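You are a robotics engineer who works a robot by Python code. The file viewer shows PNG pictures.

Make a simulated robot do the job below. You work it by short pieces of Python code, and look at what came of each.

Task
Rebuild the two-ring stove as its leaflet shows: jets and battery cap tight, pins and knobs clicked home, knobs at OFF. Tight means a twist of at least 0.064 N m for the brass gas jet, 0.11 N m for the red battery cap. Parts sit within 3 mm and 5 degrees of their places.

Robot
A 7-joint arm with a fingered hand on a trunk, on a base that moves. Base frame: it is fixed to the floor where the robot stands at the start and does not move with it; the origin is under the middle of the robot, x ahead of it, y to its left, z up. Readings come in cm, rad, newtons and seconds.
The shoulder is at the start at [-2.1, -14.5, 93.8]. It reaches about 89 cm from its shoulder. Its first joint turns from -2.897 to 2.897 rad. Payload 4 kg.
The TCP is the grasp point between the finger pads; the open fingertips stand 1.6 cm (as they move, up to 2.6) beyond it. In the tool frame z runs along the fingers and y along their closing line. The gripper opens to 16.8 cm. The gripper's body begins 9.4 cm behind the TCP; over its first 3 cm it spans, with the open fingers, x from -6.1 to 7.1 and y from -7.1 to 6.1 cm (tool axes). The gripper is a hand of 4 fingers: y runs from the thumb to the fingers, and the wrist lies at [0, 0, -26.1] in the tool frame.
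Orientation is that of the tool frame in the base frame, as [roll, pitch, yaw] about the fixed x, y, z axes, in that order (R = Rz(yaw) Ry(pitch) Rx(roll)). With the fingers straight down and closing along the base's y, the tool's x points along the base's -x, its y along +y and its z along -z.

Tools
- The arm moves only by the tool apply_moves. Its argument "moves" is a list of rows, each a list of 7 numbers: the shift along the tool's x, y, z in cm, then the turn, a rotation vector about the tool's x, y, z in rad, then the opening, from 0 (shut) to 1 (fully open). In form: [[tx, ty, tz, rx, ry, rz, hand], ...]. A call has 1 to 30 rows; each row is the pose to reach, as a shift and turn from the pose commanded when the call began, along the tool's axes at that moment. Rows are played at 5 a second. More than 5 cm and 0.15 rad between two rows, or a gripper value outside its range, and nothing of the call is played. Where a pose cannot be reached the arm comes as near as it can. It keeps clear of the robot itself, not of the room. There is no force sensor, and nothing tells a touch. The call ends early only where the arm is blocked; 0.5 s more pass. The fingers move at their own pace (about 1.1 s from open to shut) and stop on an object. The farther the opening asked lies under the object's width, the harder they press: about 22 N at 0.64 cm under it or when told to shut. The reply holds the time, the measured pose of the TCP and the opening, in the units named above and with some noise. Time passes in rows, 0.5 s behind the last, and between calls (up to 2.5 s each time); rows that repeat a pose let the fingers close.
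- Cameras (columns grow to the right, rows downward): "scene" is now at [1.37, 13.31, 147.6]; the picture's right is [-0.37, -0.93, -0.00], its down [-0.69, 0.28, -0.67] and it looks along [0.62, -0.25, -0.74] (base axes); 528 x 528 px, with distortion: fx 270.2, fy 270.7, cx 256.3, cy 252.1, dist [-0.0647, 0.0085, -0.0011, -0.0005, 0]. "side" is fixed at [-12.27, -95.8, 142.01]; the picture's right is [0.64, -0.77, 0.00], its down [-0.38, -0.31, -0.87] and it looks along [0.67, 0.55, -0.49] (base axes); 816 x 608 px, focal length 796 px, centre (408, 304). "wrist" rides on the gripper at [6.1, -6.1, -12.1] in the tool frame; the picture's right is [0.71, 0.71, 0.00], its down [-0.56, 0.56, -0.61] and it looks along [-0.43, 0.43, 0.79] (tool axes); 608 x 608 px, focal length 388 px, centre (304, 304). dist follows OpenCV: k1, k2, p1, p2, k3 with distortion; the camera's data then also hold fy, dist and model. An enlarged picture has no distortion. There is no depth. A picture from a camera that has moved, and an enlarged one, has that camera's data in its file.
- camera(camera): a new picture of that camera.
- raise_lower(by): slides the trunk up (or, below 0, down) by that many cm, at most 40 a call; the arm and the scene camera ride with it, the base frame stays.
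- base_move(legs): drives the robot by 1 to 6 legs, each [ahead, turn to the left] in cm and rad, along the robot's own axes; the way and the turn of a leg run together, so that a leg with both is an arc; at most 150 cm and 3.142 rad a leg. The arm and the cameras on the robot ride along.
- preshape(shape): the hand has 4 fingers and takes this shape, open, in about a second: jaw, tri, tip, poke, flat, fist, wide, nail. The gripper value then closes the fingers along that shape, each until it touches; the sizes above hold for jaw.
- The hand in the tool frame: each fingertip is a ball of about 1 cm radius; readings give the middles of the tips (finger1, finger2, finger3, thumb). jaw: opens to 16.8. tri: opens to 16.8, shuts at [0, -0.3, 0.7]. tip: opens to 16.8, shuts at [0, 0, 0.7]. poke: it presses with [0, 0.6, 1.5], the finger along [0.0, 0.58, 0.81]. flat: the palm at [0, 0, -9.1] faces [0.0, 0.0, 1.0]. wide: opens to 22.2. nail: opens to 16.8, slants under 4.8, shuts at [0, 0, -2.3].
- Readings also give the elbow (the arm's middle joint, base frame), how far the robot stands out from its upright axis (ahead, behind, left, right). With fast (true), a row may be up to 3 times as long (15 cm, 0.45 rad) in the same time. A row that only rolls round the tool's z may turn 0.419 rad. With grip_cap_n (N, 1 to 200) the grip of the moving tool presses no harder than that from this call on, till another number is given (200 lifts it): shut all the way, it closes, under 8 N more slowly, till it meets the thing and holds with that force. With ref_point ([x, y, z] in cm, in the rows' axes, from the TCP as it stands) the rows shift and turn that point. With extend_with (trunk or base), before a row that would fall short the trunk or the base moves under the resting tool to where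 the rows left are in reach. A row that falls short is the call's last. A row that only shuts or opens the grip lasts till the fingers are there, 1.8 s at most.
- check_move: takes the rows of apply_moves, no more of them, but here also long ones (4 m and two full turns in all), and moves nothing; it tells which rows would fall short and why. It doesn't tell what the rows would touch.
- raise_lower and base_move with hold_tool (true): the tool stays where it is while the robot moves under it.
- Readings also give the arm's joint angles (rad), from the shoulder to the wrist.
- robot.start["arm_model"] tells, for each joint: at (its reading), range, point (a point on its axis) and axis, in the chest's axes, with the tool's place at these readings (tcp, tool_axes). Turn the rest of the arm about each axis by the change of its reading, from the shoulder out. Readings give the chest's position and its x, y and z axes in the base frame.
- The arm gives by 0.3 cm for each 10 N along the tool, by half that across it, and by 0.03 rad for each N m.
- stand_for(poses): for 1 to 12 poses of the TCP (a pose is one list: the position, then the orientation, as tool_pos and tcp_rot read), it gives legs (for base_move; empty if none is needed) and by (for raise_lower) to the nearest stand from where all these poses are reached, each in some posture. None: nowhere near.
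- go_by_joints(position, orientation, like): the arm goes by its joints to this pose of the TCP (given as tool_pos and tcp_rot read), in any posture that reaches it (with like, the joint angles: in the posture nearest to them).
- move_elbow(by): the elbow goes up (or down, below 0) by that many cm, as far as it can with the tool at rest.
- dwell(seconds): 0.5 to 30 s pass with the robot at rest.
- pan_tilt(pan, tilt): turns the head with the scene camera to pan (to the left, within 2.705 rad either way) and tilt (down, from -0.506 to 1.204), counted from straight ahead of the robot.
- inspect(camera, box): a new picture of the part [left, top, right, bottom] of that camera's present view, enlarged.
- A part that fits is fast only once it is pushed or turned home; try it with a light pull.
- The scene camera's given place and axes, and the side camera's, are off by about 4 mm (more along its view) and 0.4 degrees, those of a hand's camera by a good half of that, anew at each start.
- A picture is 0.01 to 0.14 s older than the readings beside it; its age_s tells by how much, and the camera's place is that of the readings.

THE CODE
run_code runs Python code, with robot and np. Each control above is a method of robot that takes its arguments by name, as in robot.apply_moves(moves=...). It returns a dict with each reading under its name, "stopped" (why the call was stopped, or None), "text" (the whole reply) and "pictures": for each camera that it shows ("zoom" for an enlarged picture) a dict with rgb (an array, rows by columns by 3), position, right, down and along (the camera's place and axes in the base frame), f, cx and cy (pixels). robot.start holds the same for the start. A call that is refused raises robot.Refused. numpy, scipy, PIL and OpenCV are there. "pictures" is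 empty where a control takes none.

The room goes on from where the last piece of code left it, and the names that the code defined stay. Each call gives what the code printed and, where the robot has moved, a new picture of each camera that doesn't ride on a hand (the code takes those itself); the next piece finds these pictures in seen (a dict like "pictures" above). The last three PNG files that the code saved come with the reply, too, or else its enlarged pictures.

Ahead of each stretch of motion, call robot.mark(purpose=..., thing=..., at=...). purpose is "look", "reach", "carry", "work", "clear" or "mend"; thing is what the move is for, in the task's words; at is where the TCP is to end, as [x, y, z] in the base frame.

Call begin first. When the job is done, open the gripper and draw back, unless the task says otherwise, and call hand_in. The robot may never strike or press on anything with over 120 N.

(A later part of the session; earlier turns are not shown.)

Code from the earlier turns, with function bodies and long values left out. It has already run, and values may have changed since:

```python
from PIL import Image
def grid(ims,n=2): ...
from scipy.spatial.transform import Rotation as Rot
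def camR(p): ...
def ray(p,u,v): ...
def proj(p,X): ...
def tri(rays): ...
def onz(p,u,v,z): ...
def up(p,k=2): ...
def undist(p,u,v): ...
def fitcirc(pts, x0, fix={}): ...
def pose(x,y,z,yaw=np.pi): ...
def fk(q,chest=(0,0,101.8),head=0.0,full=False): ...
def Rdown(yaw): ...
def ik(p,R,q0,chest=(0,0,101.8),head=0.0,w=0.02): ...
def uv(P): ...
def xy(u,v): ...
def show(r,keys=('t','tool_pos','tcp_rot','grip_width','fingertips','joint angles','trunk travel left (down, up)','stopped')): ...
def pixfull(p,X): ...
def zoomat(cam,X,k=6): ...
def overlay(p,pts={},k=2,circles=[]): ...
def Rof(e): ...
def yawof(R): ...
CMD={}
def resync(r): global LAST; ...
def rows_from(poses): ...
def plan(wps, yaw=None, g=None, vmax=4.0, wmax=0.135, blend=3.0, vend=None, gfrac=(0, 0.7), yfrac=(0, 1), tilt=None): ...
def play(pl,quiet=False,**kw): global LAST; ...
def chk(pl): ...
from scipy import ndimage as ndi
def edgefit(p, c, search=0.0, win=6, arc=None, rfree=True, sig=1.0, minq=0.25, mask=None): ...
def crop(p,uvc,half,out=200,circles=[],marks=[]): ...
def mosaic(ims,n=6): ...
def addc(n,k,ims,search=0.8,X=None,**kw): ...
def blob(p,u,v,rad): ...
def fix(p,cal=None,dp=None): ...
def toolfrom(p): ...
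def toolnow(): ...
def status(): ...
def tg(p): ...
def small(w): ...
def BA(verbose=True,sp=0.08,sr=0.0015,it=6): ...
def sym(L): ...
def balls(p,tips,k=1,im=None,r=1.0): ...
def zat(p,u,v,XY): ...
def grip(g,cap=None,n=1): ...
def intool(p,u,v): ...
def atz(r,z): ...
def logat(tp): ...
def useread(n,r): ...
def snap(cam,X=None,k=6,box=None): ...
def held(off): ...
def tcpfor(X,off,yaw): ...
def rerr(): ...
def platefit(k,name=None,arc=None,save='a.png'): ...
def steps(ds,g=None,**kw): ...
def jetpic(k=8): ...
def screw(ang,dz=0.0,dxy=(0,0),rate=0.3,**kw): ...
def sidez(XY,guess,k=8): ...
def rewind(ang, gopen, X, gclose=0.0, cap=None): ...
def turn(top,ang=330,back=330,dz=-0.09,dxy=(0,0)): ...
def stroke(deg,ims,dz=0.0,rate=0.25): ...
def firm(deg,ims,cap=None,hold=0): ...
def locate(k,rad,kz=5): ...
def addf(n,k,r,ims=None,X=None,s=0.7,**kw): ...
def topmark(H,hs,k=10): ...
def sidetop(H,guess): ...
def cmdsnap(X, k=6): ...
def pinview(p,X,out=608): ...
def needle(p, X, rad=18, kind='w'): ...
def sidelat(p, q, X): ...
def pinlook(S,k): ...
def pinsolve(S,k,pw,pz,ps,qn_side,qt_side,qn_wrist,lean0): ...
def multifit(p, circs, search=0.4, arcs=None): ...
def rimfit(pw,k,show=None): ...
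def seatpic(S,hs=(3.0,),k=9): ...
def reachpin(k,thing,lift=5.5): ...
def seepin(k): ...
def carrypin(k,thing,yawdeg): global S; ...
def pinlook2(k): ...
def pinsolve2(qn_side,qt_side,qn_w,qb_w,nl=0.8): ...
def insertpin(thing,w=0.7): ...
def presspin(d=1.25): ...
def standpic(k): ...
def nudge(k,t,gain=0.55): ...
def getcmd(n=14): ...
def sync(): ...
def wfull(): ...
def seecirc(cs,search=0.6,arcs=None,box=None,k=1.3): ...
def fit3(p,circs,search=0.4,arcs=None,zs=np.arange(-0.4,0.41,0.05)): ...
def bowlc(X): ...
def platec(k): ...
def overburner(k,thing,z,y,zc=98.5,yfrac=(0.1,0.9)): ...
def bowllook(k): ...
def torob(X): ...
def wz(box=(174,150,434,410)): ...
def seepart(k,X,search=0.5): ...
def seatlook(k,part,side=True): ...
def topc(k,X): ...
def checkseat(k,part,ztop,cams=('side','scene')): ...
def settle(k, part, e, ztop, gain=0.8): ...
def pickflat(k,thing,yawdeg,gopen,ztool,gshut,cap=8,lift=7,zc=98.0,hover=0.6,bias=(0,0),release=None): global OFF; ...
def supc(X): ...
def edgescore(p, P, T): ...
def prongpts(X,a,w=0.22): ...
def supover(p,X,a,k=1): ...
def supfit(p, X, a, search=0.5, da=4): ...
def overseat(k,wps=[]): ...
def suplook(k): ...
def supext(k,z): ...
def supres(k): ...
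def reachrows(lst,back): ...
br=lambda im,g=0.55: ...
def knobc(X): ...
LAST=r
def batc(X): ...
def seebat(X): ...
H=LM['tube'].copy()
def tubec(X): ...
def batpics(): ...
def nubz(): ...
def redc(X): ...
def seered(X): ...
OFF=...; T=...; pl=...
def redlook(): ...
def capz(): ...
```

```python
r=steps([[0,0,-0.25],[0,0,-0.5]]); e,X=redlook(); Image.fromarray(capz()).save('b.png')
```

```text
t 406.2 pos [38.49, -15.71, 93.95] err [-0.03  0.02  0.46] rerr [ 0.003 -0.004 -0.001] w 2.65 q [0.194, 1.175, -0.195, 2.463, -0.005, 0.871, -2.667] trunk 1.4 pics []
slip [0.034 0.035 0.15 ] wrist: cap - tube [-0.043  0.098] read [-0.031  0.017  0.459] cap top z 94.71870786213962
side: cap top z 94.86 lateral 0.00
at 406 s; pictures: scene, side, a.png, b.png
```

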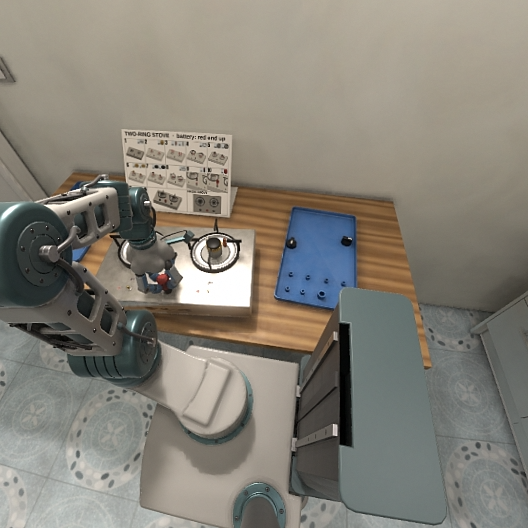

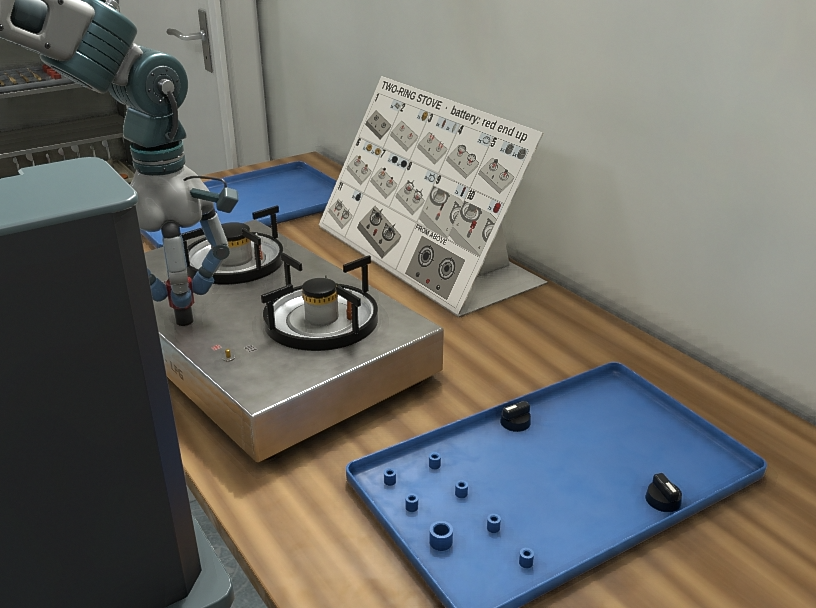

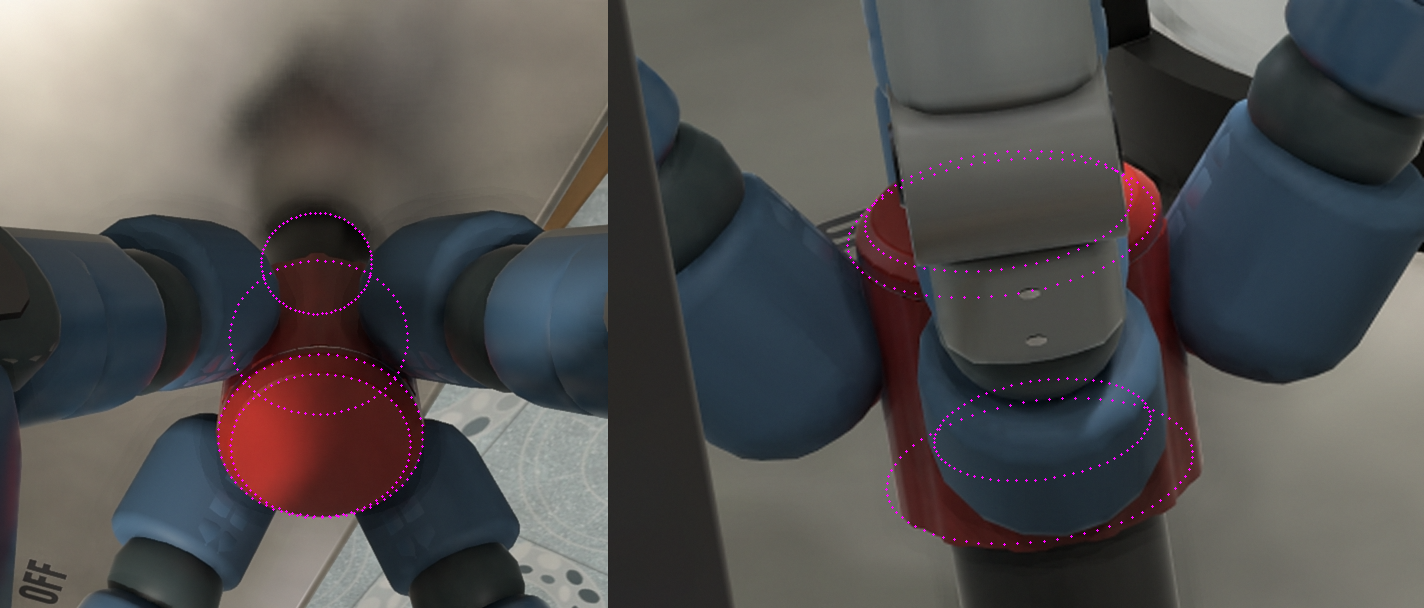

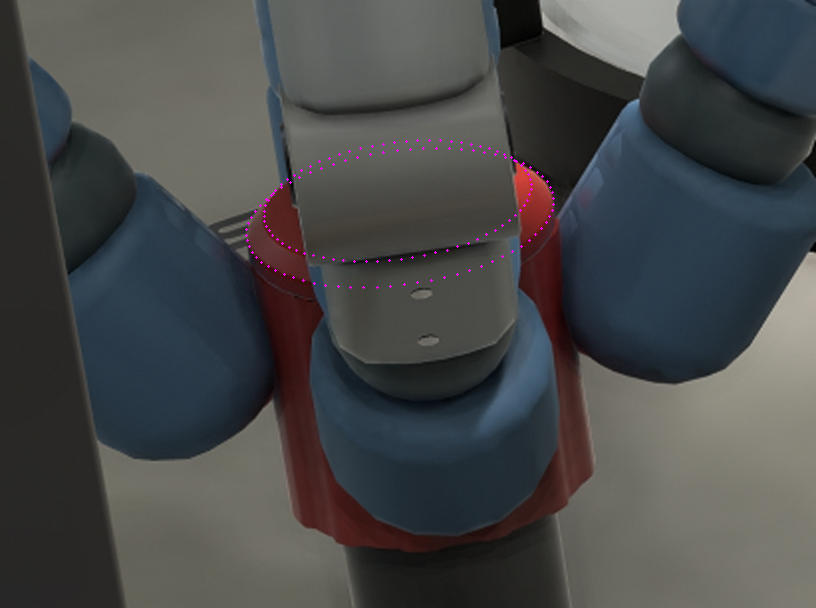

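```python
robot.mark(purpose='work',thing='red battery cap',at=[38.6,-15.7,93.6])
X=CMD['p']+CMD['R']@OFF; y0=CMD['yaw']; poses=[(tcpfor(X,OFF,y0-a),Rdown(y0-a),0.0) for a in np.radians(np.arange(20,321,20))]
print(robot.check_move(moves=rows_from(poses))['text'][:200])
def ribs():
    p=wz((254,200,354,300)); return p['rgb']
RB=[ribs()]
r=screw(np.radians(135),dz=0.05); e,X=redlook(); RB.append(ribs()); Image.fromarray(np.hstack([capz()]+RB)).save('b.png')
```

```text
would fall short: row 10, 11, 12, 13, 14 (row 10: joint 4, 7 at its end (1 is at the shoulder); short by 0.2 cm and 2.391 rad; another posture of the arm reaches the last pose; with extend_with the ro
t 408.2 pos [38.41, -15.91, 93.94] err [ 0.08 -0.07  0.4 ] rerr [0.001 0.002 0.004] w 2.82 q [0.005, 1.396, -0.082, 2.351, 0.002, 0.874, -0.356] trunk 1.4 pics []
top - seat [-0.006  0.01   2.514] [[2.29, 0.09, 0.67], [-0.04, 2.27, 0.55], [-2.04, 0.06, 0.7], [0.01, -2.18, 0.59]]
slip [-0.021 -0.012  0.2  ] wrist: cap - tube [ 0.065 -0.037] read [ 0.083 -0.07   0.399] cap top z 94.75918258695302
side: cap top z 94.76 lateral 0.00
at 408 s; pictures: scene, side, a.png
```

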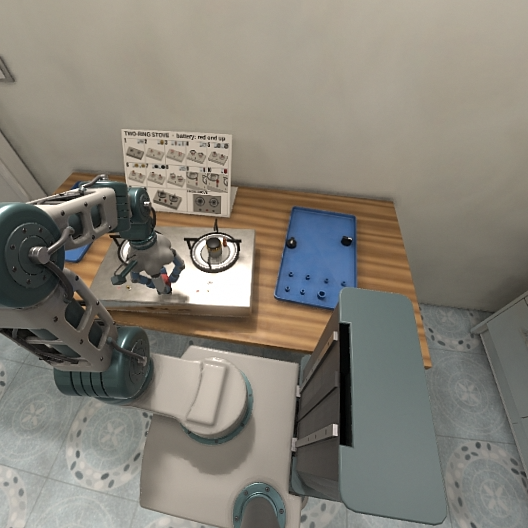

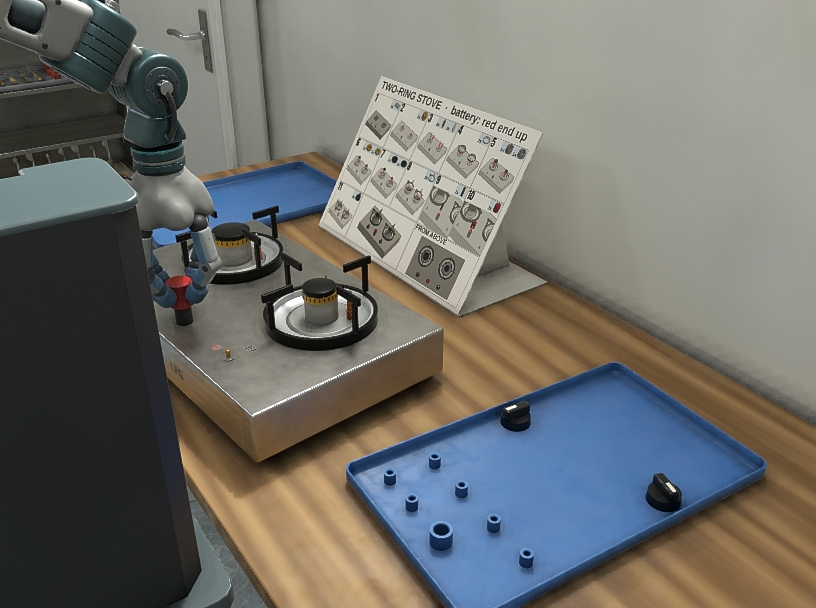

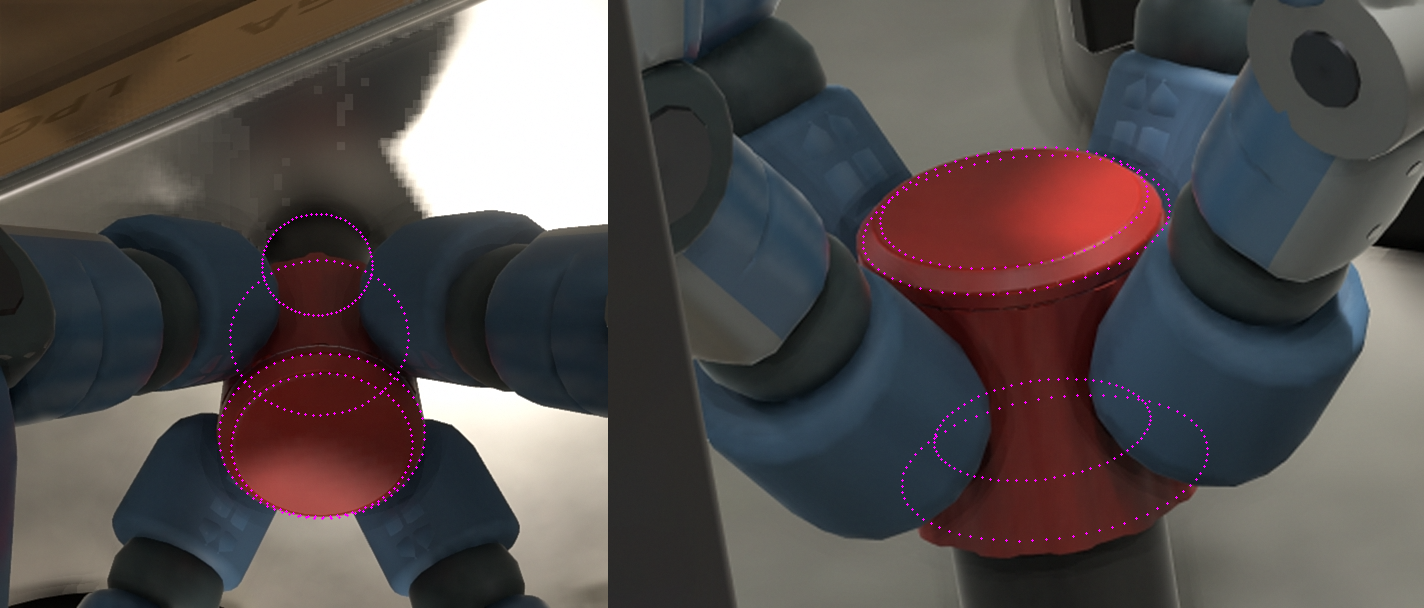

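```python
r=screw(np.radians(135),dz=0.0); e,X=redlook(); RB.append(ribs()); Image.fromarray(capz()).save('b.png'); Image.fromarray(np.hstack([br(x[:400,100:508],0.6) for x in RB])).save('c.png')
```

```text
t 410.3 pos [38.44, -15.79, 93.82] err [ 0.06 -0.17  0.28] rerr [-0.001  0.    -0.001] w 2.83 q [-0.047, 1.449, -0.051, 2.32, 0.002, 0.874, 2.005] trunk 1.4 pics []
top - seat [-0.034 -0.087  2.395] [[2.29, 0.09, 0.67], [-0.04, 2.27, 0.55], [-2.04, 0.06, 0.7], [0.01, -2.18, 0.59]]
slip [0.03  0.055 0.2  ] wrist: cap - tube [-0.05 -0.01] read [ 0.056 -0.168  0.279] cap top z 94.6393103822141
side: cap top z 94.70 lateral 0.00
at 410 s; pictures: scene, side, a.png, b.png, c.png
```

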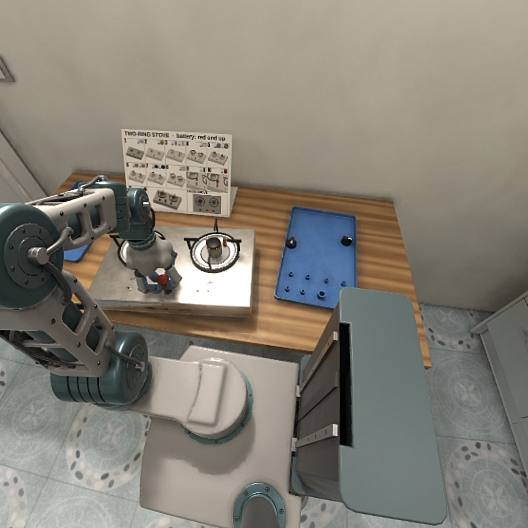

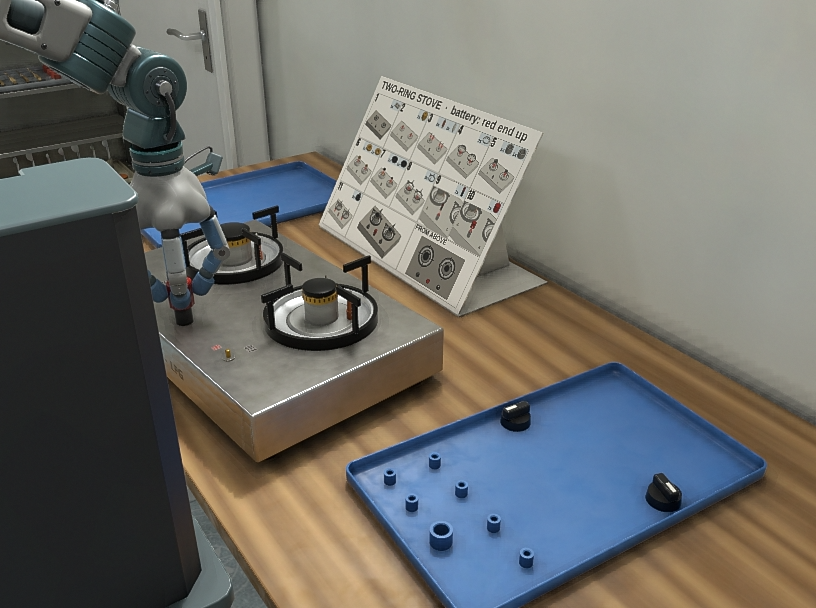

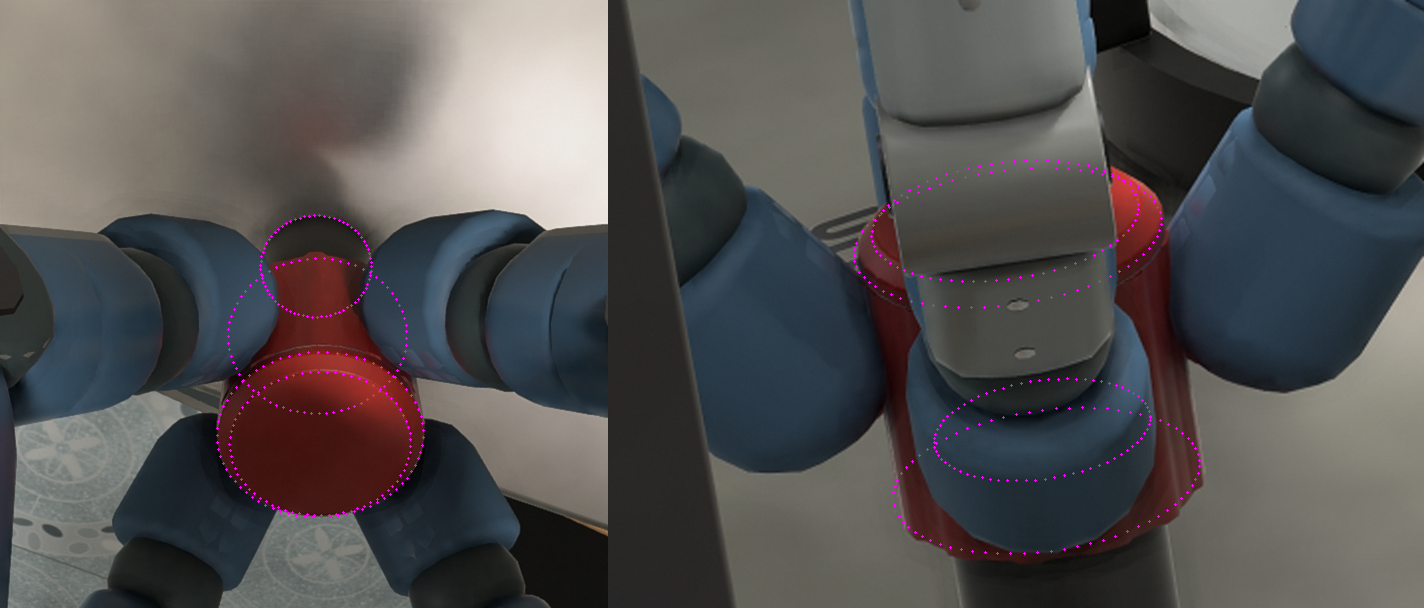

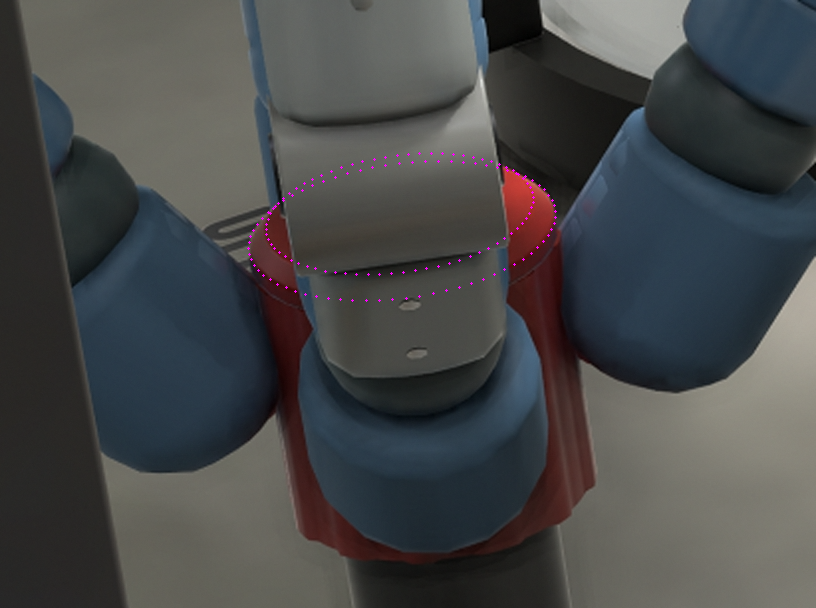

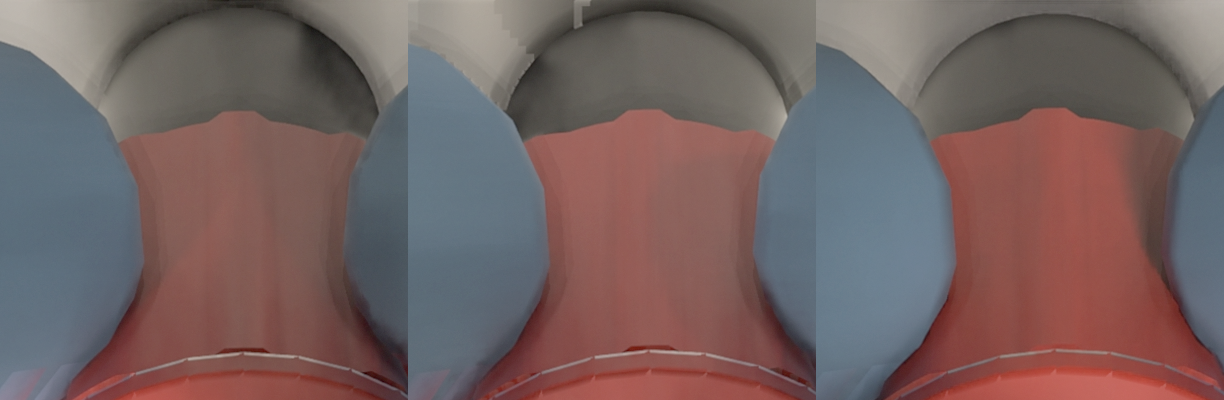

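```python
r=screw(np.radians(45),dz=0.0,rate=0.27); RB.append(ribs()); im=capz(); Image.fromarray(np.hstack([br(x[:400,100:508],0.6) for x in RB[-3:]])).save('c.png')
```

```text
t 411.2 pos [38.42, -15.74, 93.88] err [-0.05 -0.09  0.34] rerr [0.003 0.005 0.003] w 2.83 q [-0.056, 1.461, -0.042, 2.309, -0.003, 0.88, 2.787] trunk 1.4 pics []
top - seat [-0.141 -0.016  2.455] [[2.29, 0.09, 0.67], [-0.04, 2.27, 0.55], [-2.04, 0.06, 0.7], [0.01, -2.18, 0.59]]
side: cap top z 94.68 lateral 0.00
at 411 s; pictures: scene, side, c.png
```

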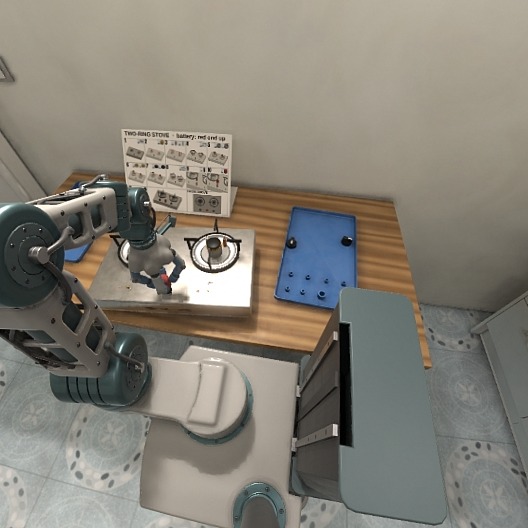

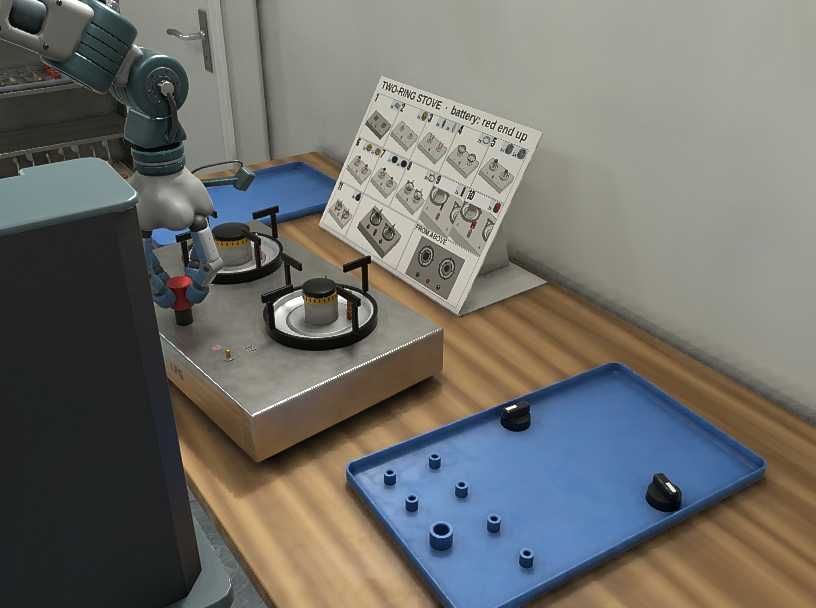

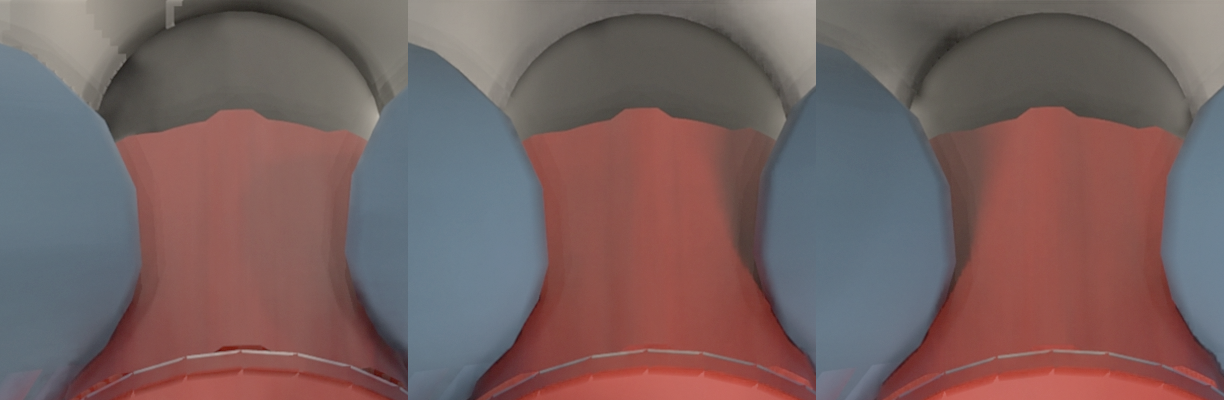

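```python
def rows_from(poses):
    rows=[]; prev=np.zeros(3)
    for p,R,g in poses:
        t=CMD['R'].T@(np.array(p)-CMD['p']); rv=Rot.from_matrix(CMD['R'].T@R).as_rotvec(); n=np.linalg.norm(rv)
        if n>1e-6:
            rv=min((rv*(1+2*np.pi*k/n) for k in(-1,0,1)),key=lambda v:np.linalg.norm(v-prev))
        prev=rv; rows.append([*map(float,t),*map(float,rv),float(np.clip(g,0,1))])
    return rows
OFF=np.array([0.08,0.09,-0.7]); Xc=np.array([H[0],H[1]+0.05,94.62])
X0=CMD['p']+CMD['R']@OFF; y0=CMD['yaw']; ang=np.radians(305); n=int(np.ceil(ang/0.41)); poses=[(CMD['p']+[0,0,0.3],CMD['R'],0.0)][:0]+[(CMD['p']+[0,0,0.3],CMD['R'],0.26)]*1
poses=[(CMD['p']+[0,0,0.3],CMD['R'],0.0),(CMD['p']+[0,0,0.3],CMD['R'],0.26)]; X0=X0+[0,0,0.3]
for i in range(1,n+1):
    f=i/n; y=y0+ang*f; poses.append((tcpfor(X0+(Xc-X0)*f,OFF,y),Rdown(y),0.26))
poses.append((poses[-1][0],poses[-1][1],0.0))
print(X0,Xc,robot.check_move(moves=rows_from(poses))['text'][:200])
r=play((poses,y0+ang)); print(r['fingertips']); RB=[ribs()]; im=capz(); e,X=redlook()
```

```text
[ 38.405 -15.744  94.541] [ 38.491 -15.773  94.62 ] every row is in reach
fingertips at the last pose, as now bent (base frame): [[37.1, -17.5, 93.4], [36.9, -14.3, 93.4], [40.0, -14.3, 93.4], [40.2, -17.3, 93.4]]
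t 416.5 pos [38.61, -15.84, 93.9] err [-0.   -0.07 -0.02] rerr [ 0.001  0.003 -0.   ] w 2.74 q [0.087, 1.304, -0.124, 2.393, -0.002, 0.878, -2.52] trunk 1.4 pics []
[[2.38, -0.07, 0.64], [0.03, 2.42, 0.66], [-2.18, -0.03, 0.73], [0.01, -2.18, 0.59]]
side: cap top z 94.68 lateral 0.00
slip [-0.024  0.008 -0.05 ] wrist: cap - tube [-0.012  0.057] read [-0.001 -0.066 -0.02 ] cap top z 94.55031063578578
at 416 s; pictures: scene, side, a.png
```

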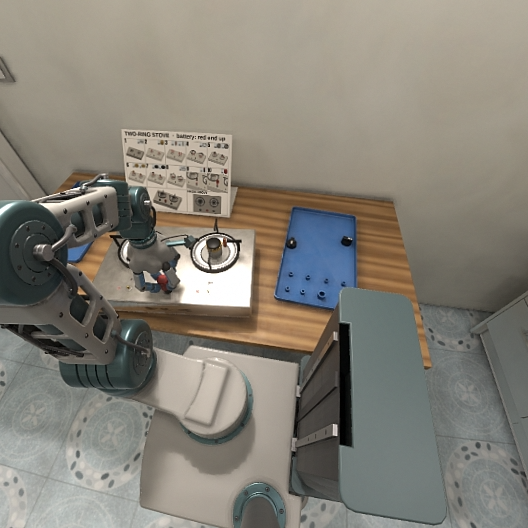

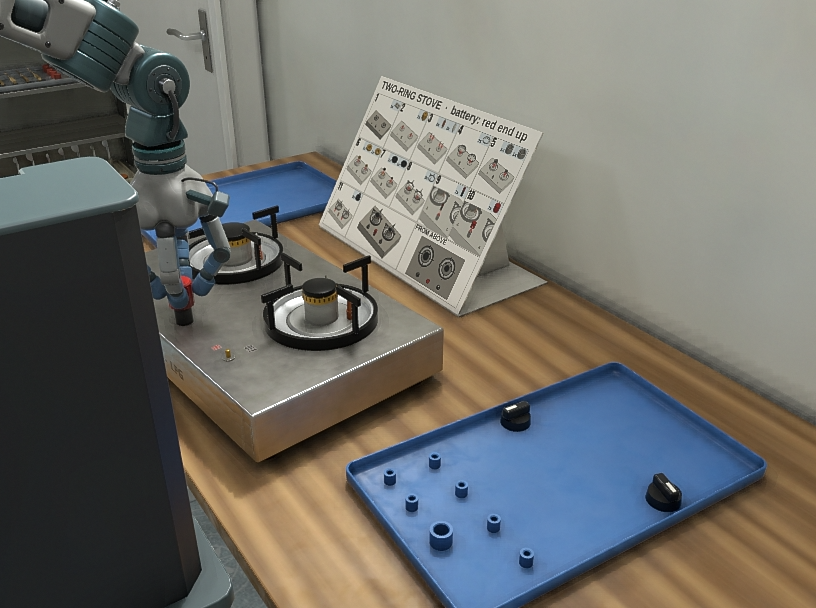

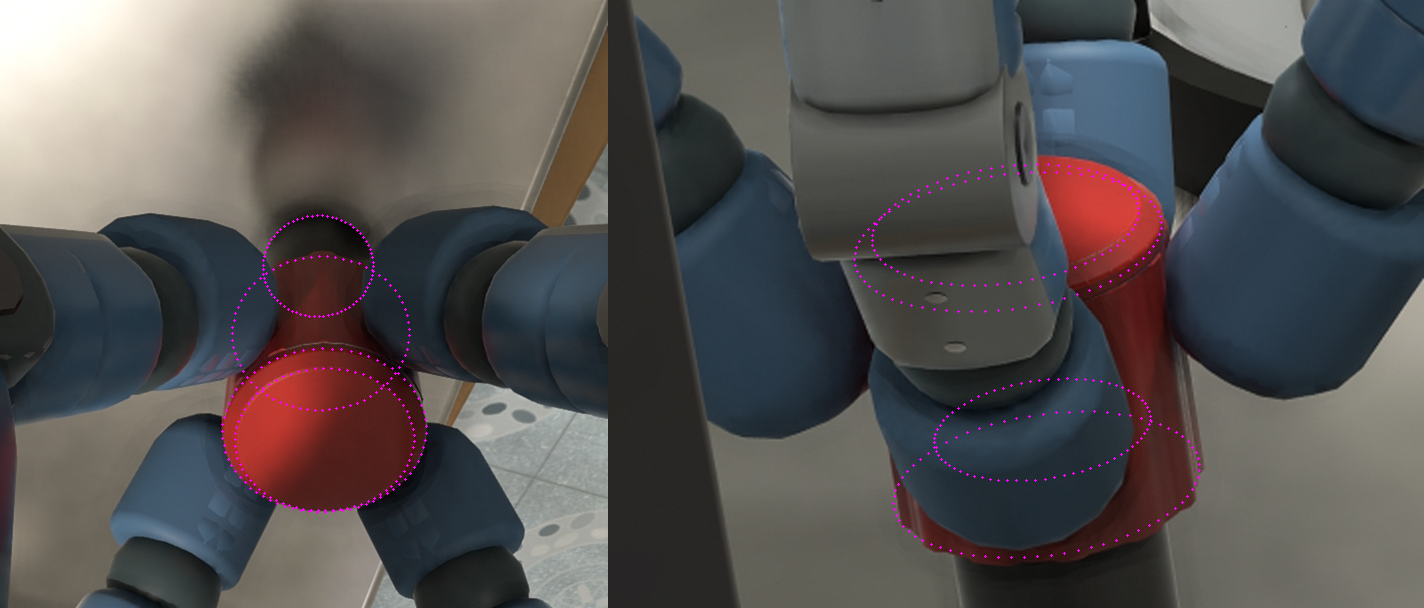

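```python
def ribx(im):
    # column of the ribs' tips on the cap's lower edge, in the wrist picture
    a=im[60:190].astype(float); m=(a[...,0]>1.35*a[...,1])&(a[...,0]>1.35*a[...,2]); top=np.where(m.any(0),m.argmax(0),999); xs=np.arange(250,430); yy=top[xs]; ok=yy<999
    c=np.polyfit(xs[ok],yy[ok],2); res=ndi.uniform_filter1d(np.where(ok,yy-np.polyval(c,xs),0),21); return xs[res.argmin()]
print(ribx(RB[0]))
for i in range(2):
    r=screw(np.radians(75),dz=-0.09 if i==0 else -0.04,rate=0.27); RB.append(ribs()); im=capz(); lag=Rot.from_matrix(Rof(r['tcp_rot'])@CMD['R'].T).as_rotvec()[2]; print('rib',ribx(RB[-1]),'lag',lag)
    if abs(ribx(RB[-1])-ribx(RB[-2]))>10 or lag>0.007: break
Image.fromarray(np.hstack([br(x[:400,100:508],0.6) for x in RB[-3:]])).save('c.png')
```

```text
250
t 417.9 pos [38.54, -15.91, 93.98] err [ 0.02 -0.02  0.15] rerr [ 0.002  0.001 -0.004] w 2.74 q [0.038, 1.368, -0.098, 2.37, -0.003, 0.873, -1.222] trunk 1.4 pics []
top - seat [0.02  0.028 2.636] [[2.38, -0.07, 0.64], [0.03, 2.42, 0.66], [-2.07, 0.0, 0.71], [0.01, -2.18, 0.59]]
side: cap top z 94.66 lateral 0.00
rib 250 lag -0.004355345833370113
t 419.4 pos [38.43, -15.86, 93.84] err [ 0.04 -0.03  0.05] rerr [-0.001  0.003 -0.003] w 2.75 q [-0.003, 1.407, -0.077, 2.347, 0.002, 0.874, 0.086] trunk 1.4 pics []
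top - seat [0.046 0.023 2.495] [[2.38, -0.07, 0.64], [0.03, 2.36, 0.68], [-2.07, 0.0, 0.71], [0.01, -2.18, 0.59]]
side: cap top z 94.60 lateral 0.00
rib 250 lag -0.0033594062098930787
at 419 s; pictures: scene, side, c.png
```

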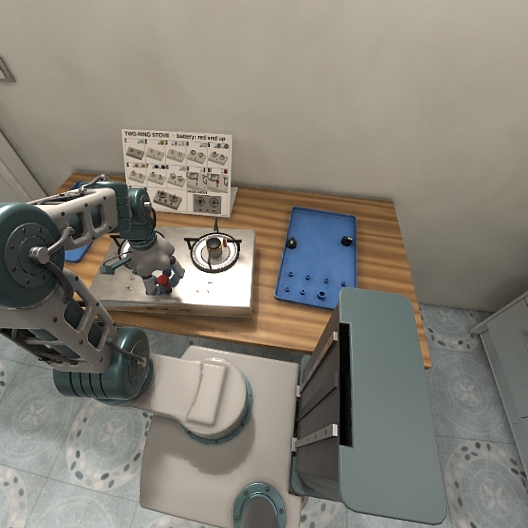

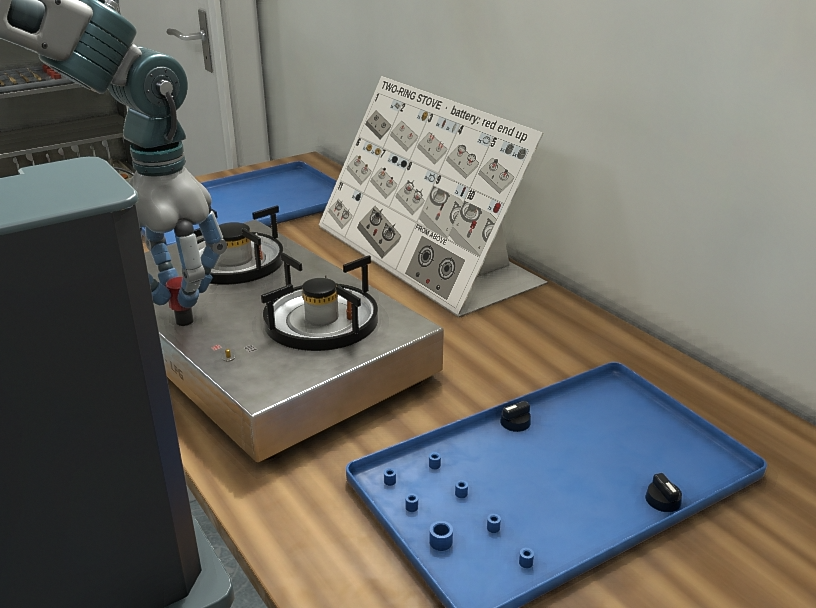

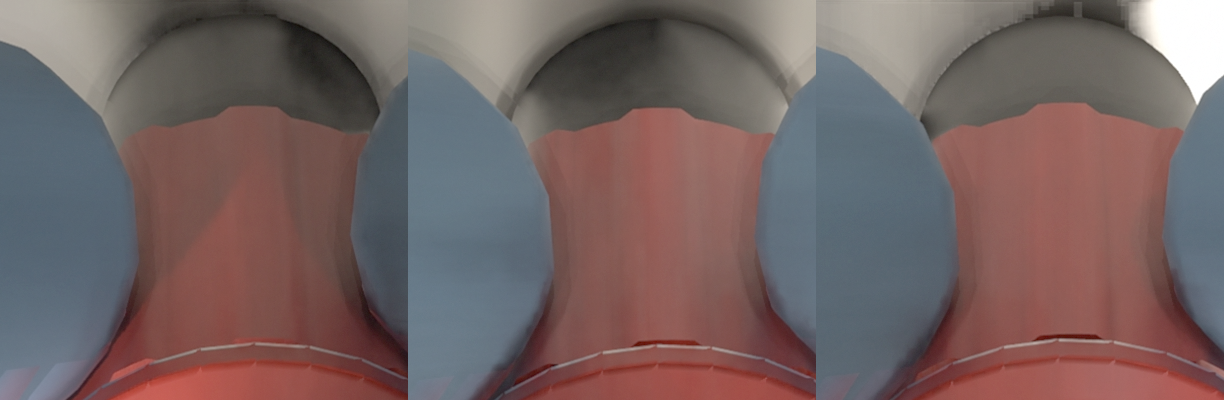

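```python
def ribx(im):
    a=ndi.gaussian_filter(im[60:190].astype(float),(1,1,0)); d=a[...,0]-(a[...,1]+a[...,2])/2; g=np.diff(d,axis=0); xs=np.arange(255,440); yy=g[:,xs].argmax(0).astype(float)
    base=0.00205*(xs-345)**2; res=ndi.uniform_filter1d(yy-base,31); k=res[15:-15].argmin()+15; return xs[k]
print([ribx(x) for x in RB])
for i in range(2):
    r=screw(np.radians(75),dz=-0.04,rate=0.27); RB.append(ribs()); im=capz(); lag=Rot.from_matrix(Rof(r['tcp_rot'])@CMD['R'].T).as_rotvec()[2]; print('rib',ribx(RB[-1]),'lag',lag)
    if abs(ribx(RB[-1])-ribx(RB[-2]))>14 or lag>0.004: break
Image.fromarray(np.hstack([br(x[:400,100:508],0.6) for x in RB[-3:]])).save('c.png')
```

```text
[np.int64(363), np.int64(358), np.int64(356)]
t 420.9 pos [38.36, -15.64, 93.93] err [-0.05  0.05  0.18] rerr [ 0.001  0.005 -0.002] w 2.75 q [-0.033, 1.436, -0.058, 2.328, -0.003, 0.878, 1.396] trunk 1.4 pics []
top - seat [-0.043  0.096  2.585] [[2.38, -0.07, 0.64], [-0.03, 2.33, 0.63], [-2.07, 0.0, 0.71], [0.01, -2.18, 0.59]]
side: cap top z 94.56 lateral 0.00
rib 350 lag -0.0023638537785652435
t 422.3 pos [38.67, -15.65, 93.85] err [0.12 0.02 0.14] rerr [ 0.001 -0.002 -0.008] w 2.75 q [-0.054, 1.461, -0.044, 2.314, -0.003, 0.871, 2.707] trunk 1.4 pics []
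top - seat [0.117 0.069 2.505] [[2.32, 0.04, 0.79], [-0.1, 2.38, 0.71], [-2.17, -0.07, 0.69], [0.01, -2.18, 0.59]]
side: cap top z 94.52 lateral 0.00
rib 343 lag -0.008362936796330152
at 422 s; pictures: scene, side, c.png
```

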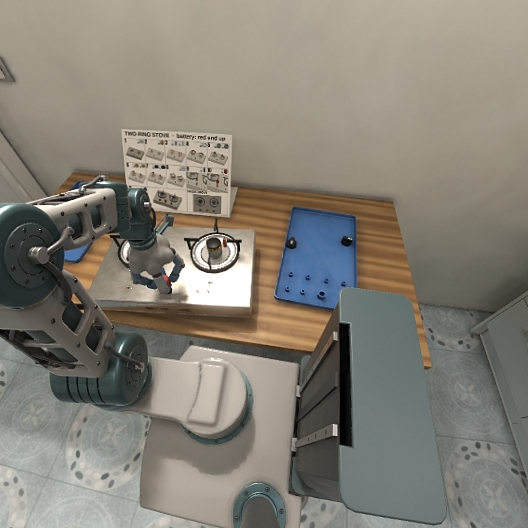

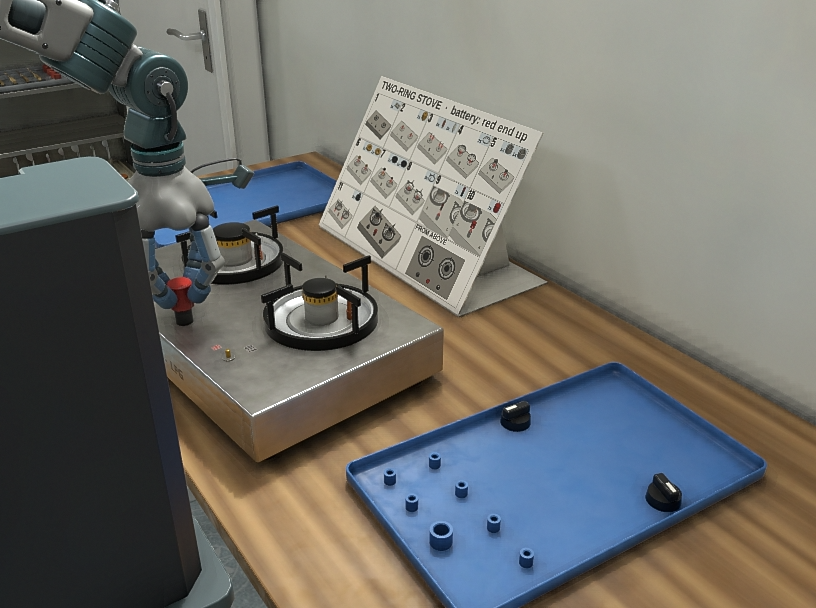

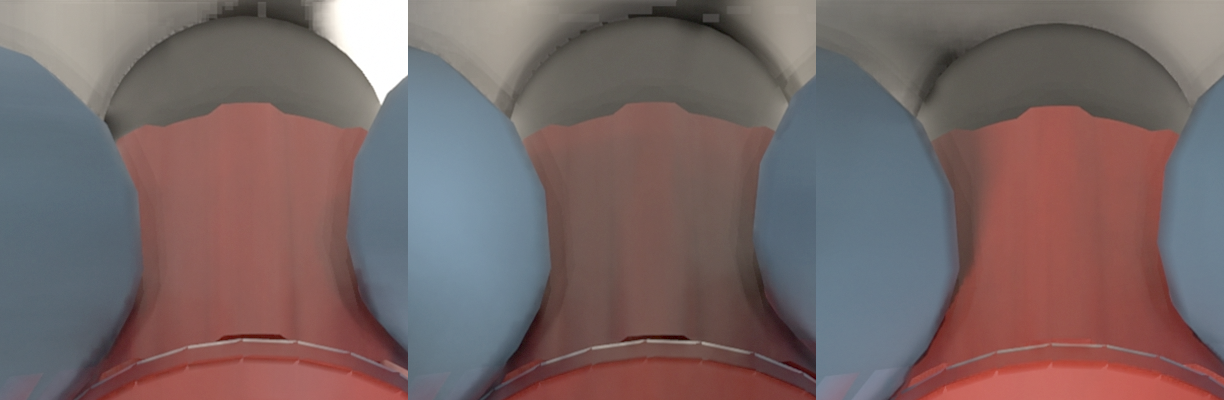

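```python
def rew(deg,ztop):
    Xc=np.array([H[0],H[1]+0.05,ztop]); X0=CMD['p']+CMD['R']@OFF; y0=CMD['yaw']; ang=np.radians(deg); n=int(np.ceil(ang/0.41)); poses=[(CMD['p'],CMD['R'],0.26)]
    for i in range(1,n+1):
        f=i/n; y=y0+ang*f; poses.append((tcpfor(X0+(Xc-X0)*f,OFF,y),Rdown(y),0.26))
    poses.append((poses[-1][0],poses[-1][1],0.0)); r=play((poses,y0+ang)); print(r['fingertips']); return r
r=rew(300,94.45); RB=[ribs()]; print(ribx(RB[0]))
def stroke(deg):
    r=screw(np.radians(deg),dz=-0.2*deg/360,rate=0.27); RB.append(ribs()); im=capz(); lag=Rot.from_matrix(Rof(r['tcp_rot'])@CMD['R'].T).as_rotvec()[2]; print('rib',ribx(RB[-1]),'lag',lag)
    return abs(ribx(RB[-1])-ribx(RB[-2]))>14 or lag>0.005
for i in range(4):
    if stroke(74): break
Image.fromarray(np.hstack([br(x[:400,100:508],0.6) for x in RB[-4:]])).save('c.png')
```

```text
t 427.4 pos [38.66, -15.84, 93.77] err [ 0.05 -0.07  0.02] rerr [-0.003  0.005 -0.006] w 2.69 q [0.082, 1.306, -0.12, 2.393, 0.005, 0.874, -2.517] trunk 1.4 pics []
[[2.32, 0.04, 0.79], [-0.1, 2.38, 0.71], [-2.31, 0.01, 0.6], [0.01, -2.18, 0.59]]
320
t 428.8 pos [38.44, -15.86, 93.86] err [-0.08  0.03  0.15] rerr [ 0.008  0.006 -0.001] w 2.67 q [0.038, 1.372, -0.096, 2.368, -0.009, 0.874, -1.241] trunk 1.4 pics []
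top - seat [-0.079  0.073  2.516] [[2.32, 0.04, 0.79], [-0.1, 2.38, 0.71], [-2.2, -0.05, 0.59], [0.01, -2.14, 0.59]]
side: cap top z 94.50 lateral 0.00
rib 318 lag -0.000827708146320862
t 430.2 pos [38.43, -15.79, 93.67] err [0.04 0.05 0.  ] rerr [ 0.006  0.007 -0.006] w 2.65 q [-0.002, 1.412, -0.073, 2.347, -0.009, 0.874, 0.052] trunk 1.4 pics []
top - seat [0.047 0.091 2.325] [[2.32, 0.04, 0.79], [0.04, 2.34, 0.61], [-2.2, -0.05, 0.59], [0.01, -2.14, 0.59]]
side: cap top z 94.44 lateral 0.00
rib 319 lag -0.00624437682328738
t 431.7 pos [38.47, -15.55, 93.64] err [0.07 0.14 0.01] rerr [ 0.004  0.003 -0.008] w 2.69 q [-0.033, 1.436, -0.054, 2.328, -0.005, 0.871, 1.351] trunk 1.4 pics []
top - seat [0.07  0.188 2.295] [[2.18, -0.05, 0.67], [0.04, 2.34, 0.61], [-2.2, -0.05, 0.59], [0.01, -2.14, 0.59]]
side: cap top z 94.40 lateral 0.00
rib 316 lag -0.007726624741164039
t 433.2 pos [38.6, -15.72, 93.7] err [ 0.06 -0.05  0.11] rerr [ 0.004  0.001 -0.006] w 2.61 q [-0.052, 1.463, -0.044, 2.316, -0.007, 0.869, 2.635] trunk 1.4 pics []
top - seat [ 0.056 -0.007  2.355] [[2.18, -0.05, 0.67], [-0.03, 2.31, 0.62], [-2.31, 0.02, 0.71], [0.01, -2.14, 0.59]]
side: cap top z 94.36 lateral 0.00
rib 310 lag -0.0061772855354384724
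at 433 s; pictures: scene, side, c.png
```

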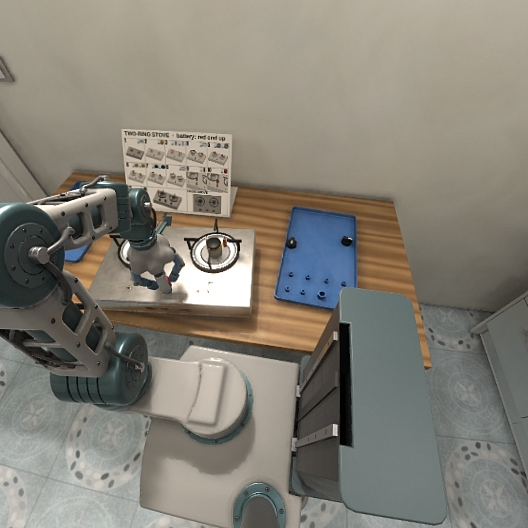

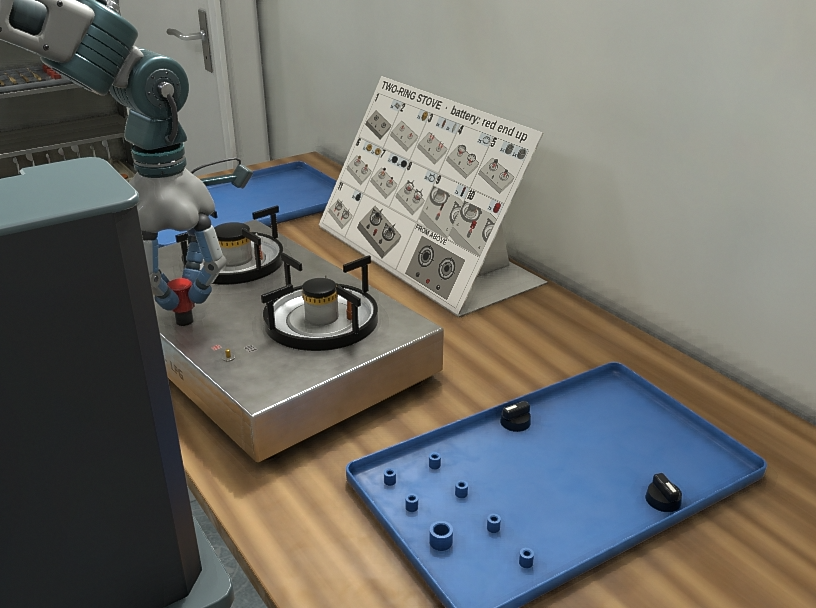

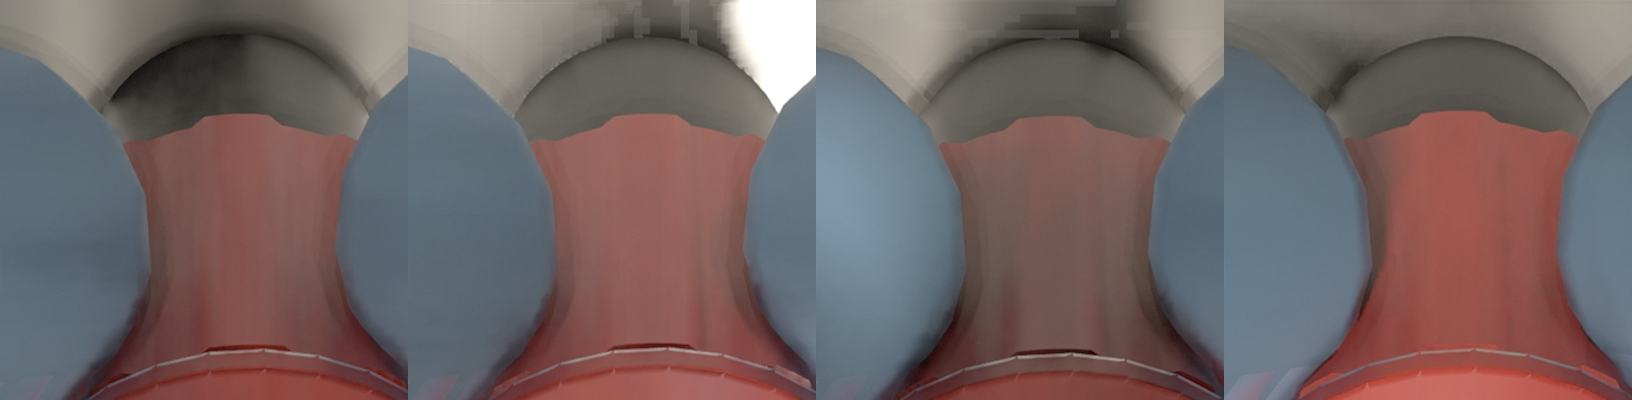

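```python
r=rew(296,94.30); RB=[ribs()]; print(ribx(RB[0]))
for i in range(3):
    if stroke(100): break
Image.fromarray(np.hstack([br(x[:400,100:508],0.6) for x in RB[-4:]])).save('c.png')
```

```text
t 438.3 pos [38.59, -15.92, 93.51] err [-0.02 -0.15 -0.09] rerr [ 0.002  0.003 -0.   ] w 2.58 q [0.07, 1.326, -0.105, 2.393, 0.0, 0.859, -2.527] trunk 1.4 pics []
[[2.18, -0.05, 0.67], [0.02, 2.44, 0.75], [-2.31, 0.02, 0.71], [0.01, -2.14, 0.59]]
294
t 440.1 pos [38.45, -15.84, 93.6] err [-0.02  0.05  0.06] rerr [0.004 0.008 0.002] w 2.57 q [0.014, 1.395, -0.073, 2.361, -0.005, 0.862, -0.791] trunk 1.4 pics []
top - seat [-0.014  0.099  2.256] [[2.18, -0.05, 0.67], [0.02, 2.44, 0.75], [-2.28, -0.08, 0.59], [0.01, -2.14, 0.59]]
side: cap top z 94.30 lateral 0.00
rib 294 lag 0.0019929153812083995
t 442.0 pos [38.42, -15.61, 93.54] err [0.04 0.12 0.05] rerr [0.003 0.002 0.004] w 2.59 q [-0.031, 1.435, -0.051, 2.335, -0.003, 0.859, 0.955] trunk 1.4 pics []
top - seat [0.044 0.17  2.195] [[2.18, -0.05, 0.67], [0.02, 2.44, 0.75], [-2.34, 0.01, 0.72], [0.01, -2.14, 0.59]]
side: cap top z 94.24 lateral 0.00
rib 312 lag 0.004307804808118052
at 442 s; pictures: scene, side, c.png
```

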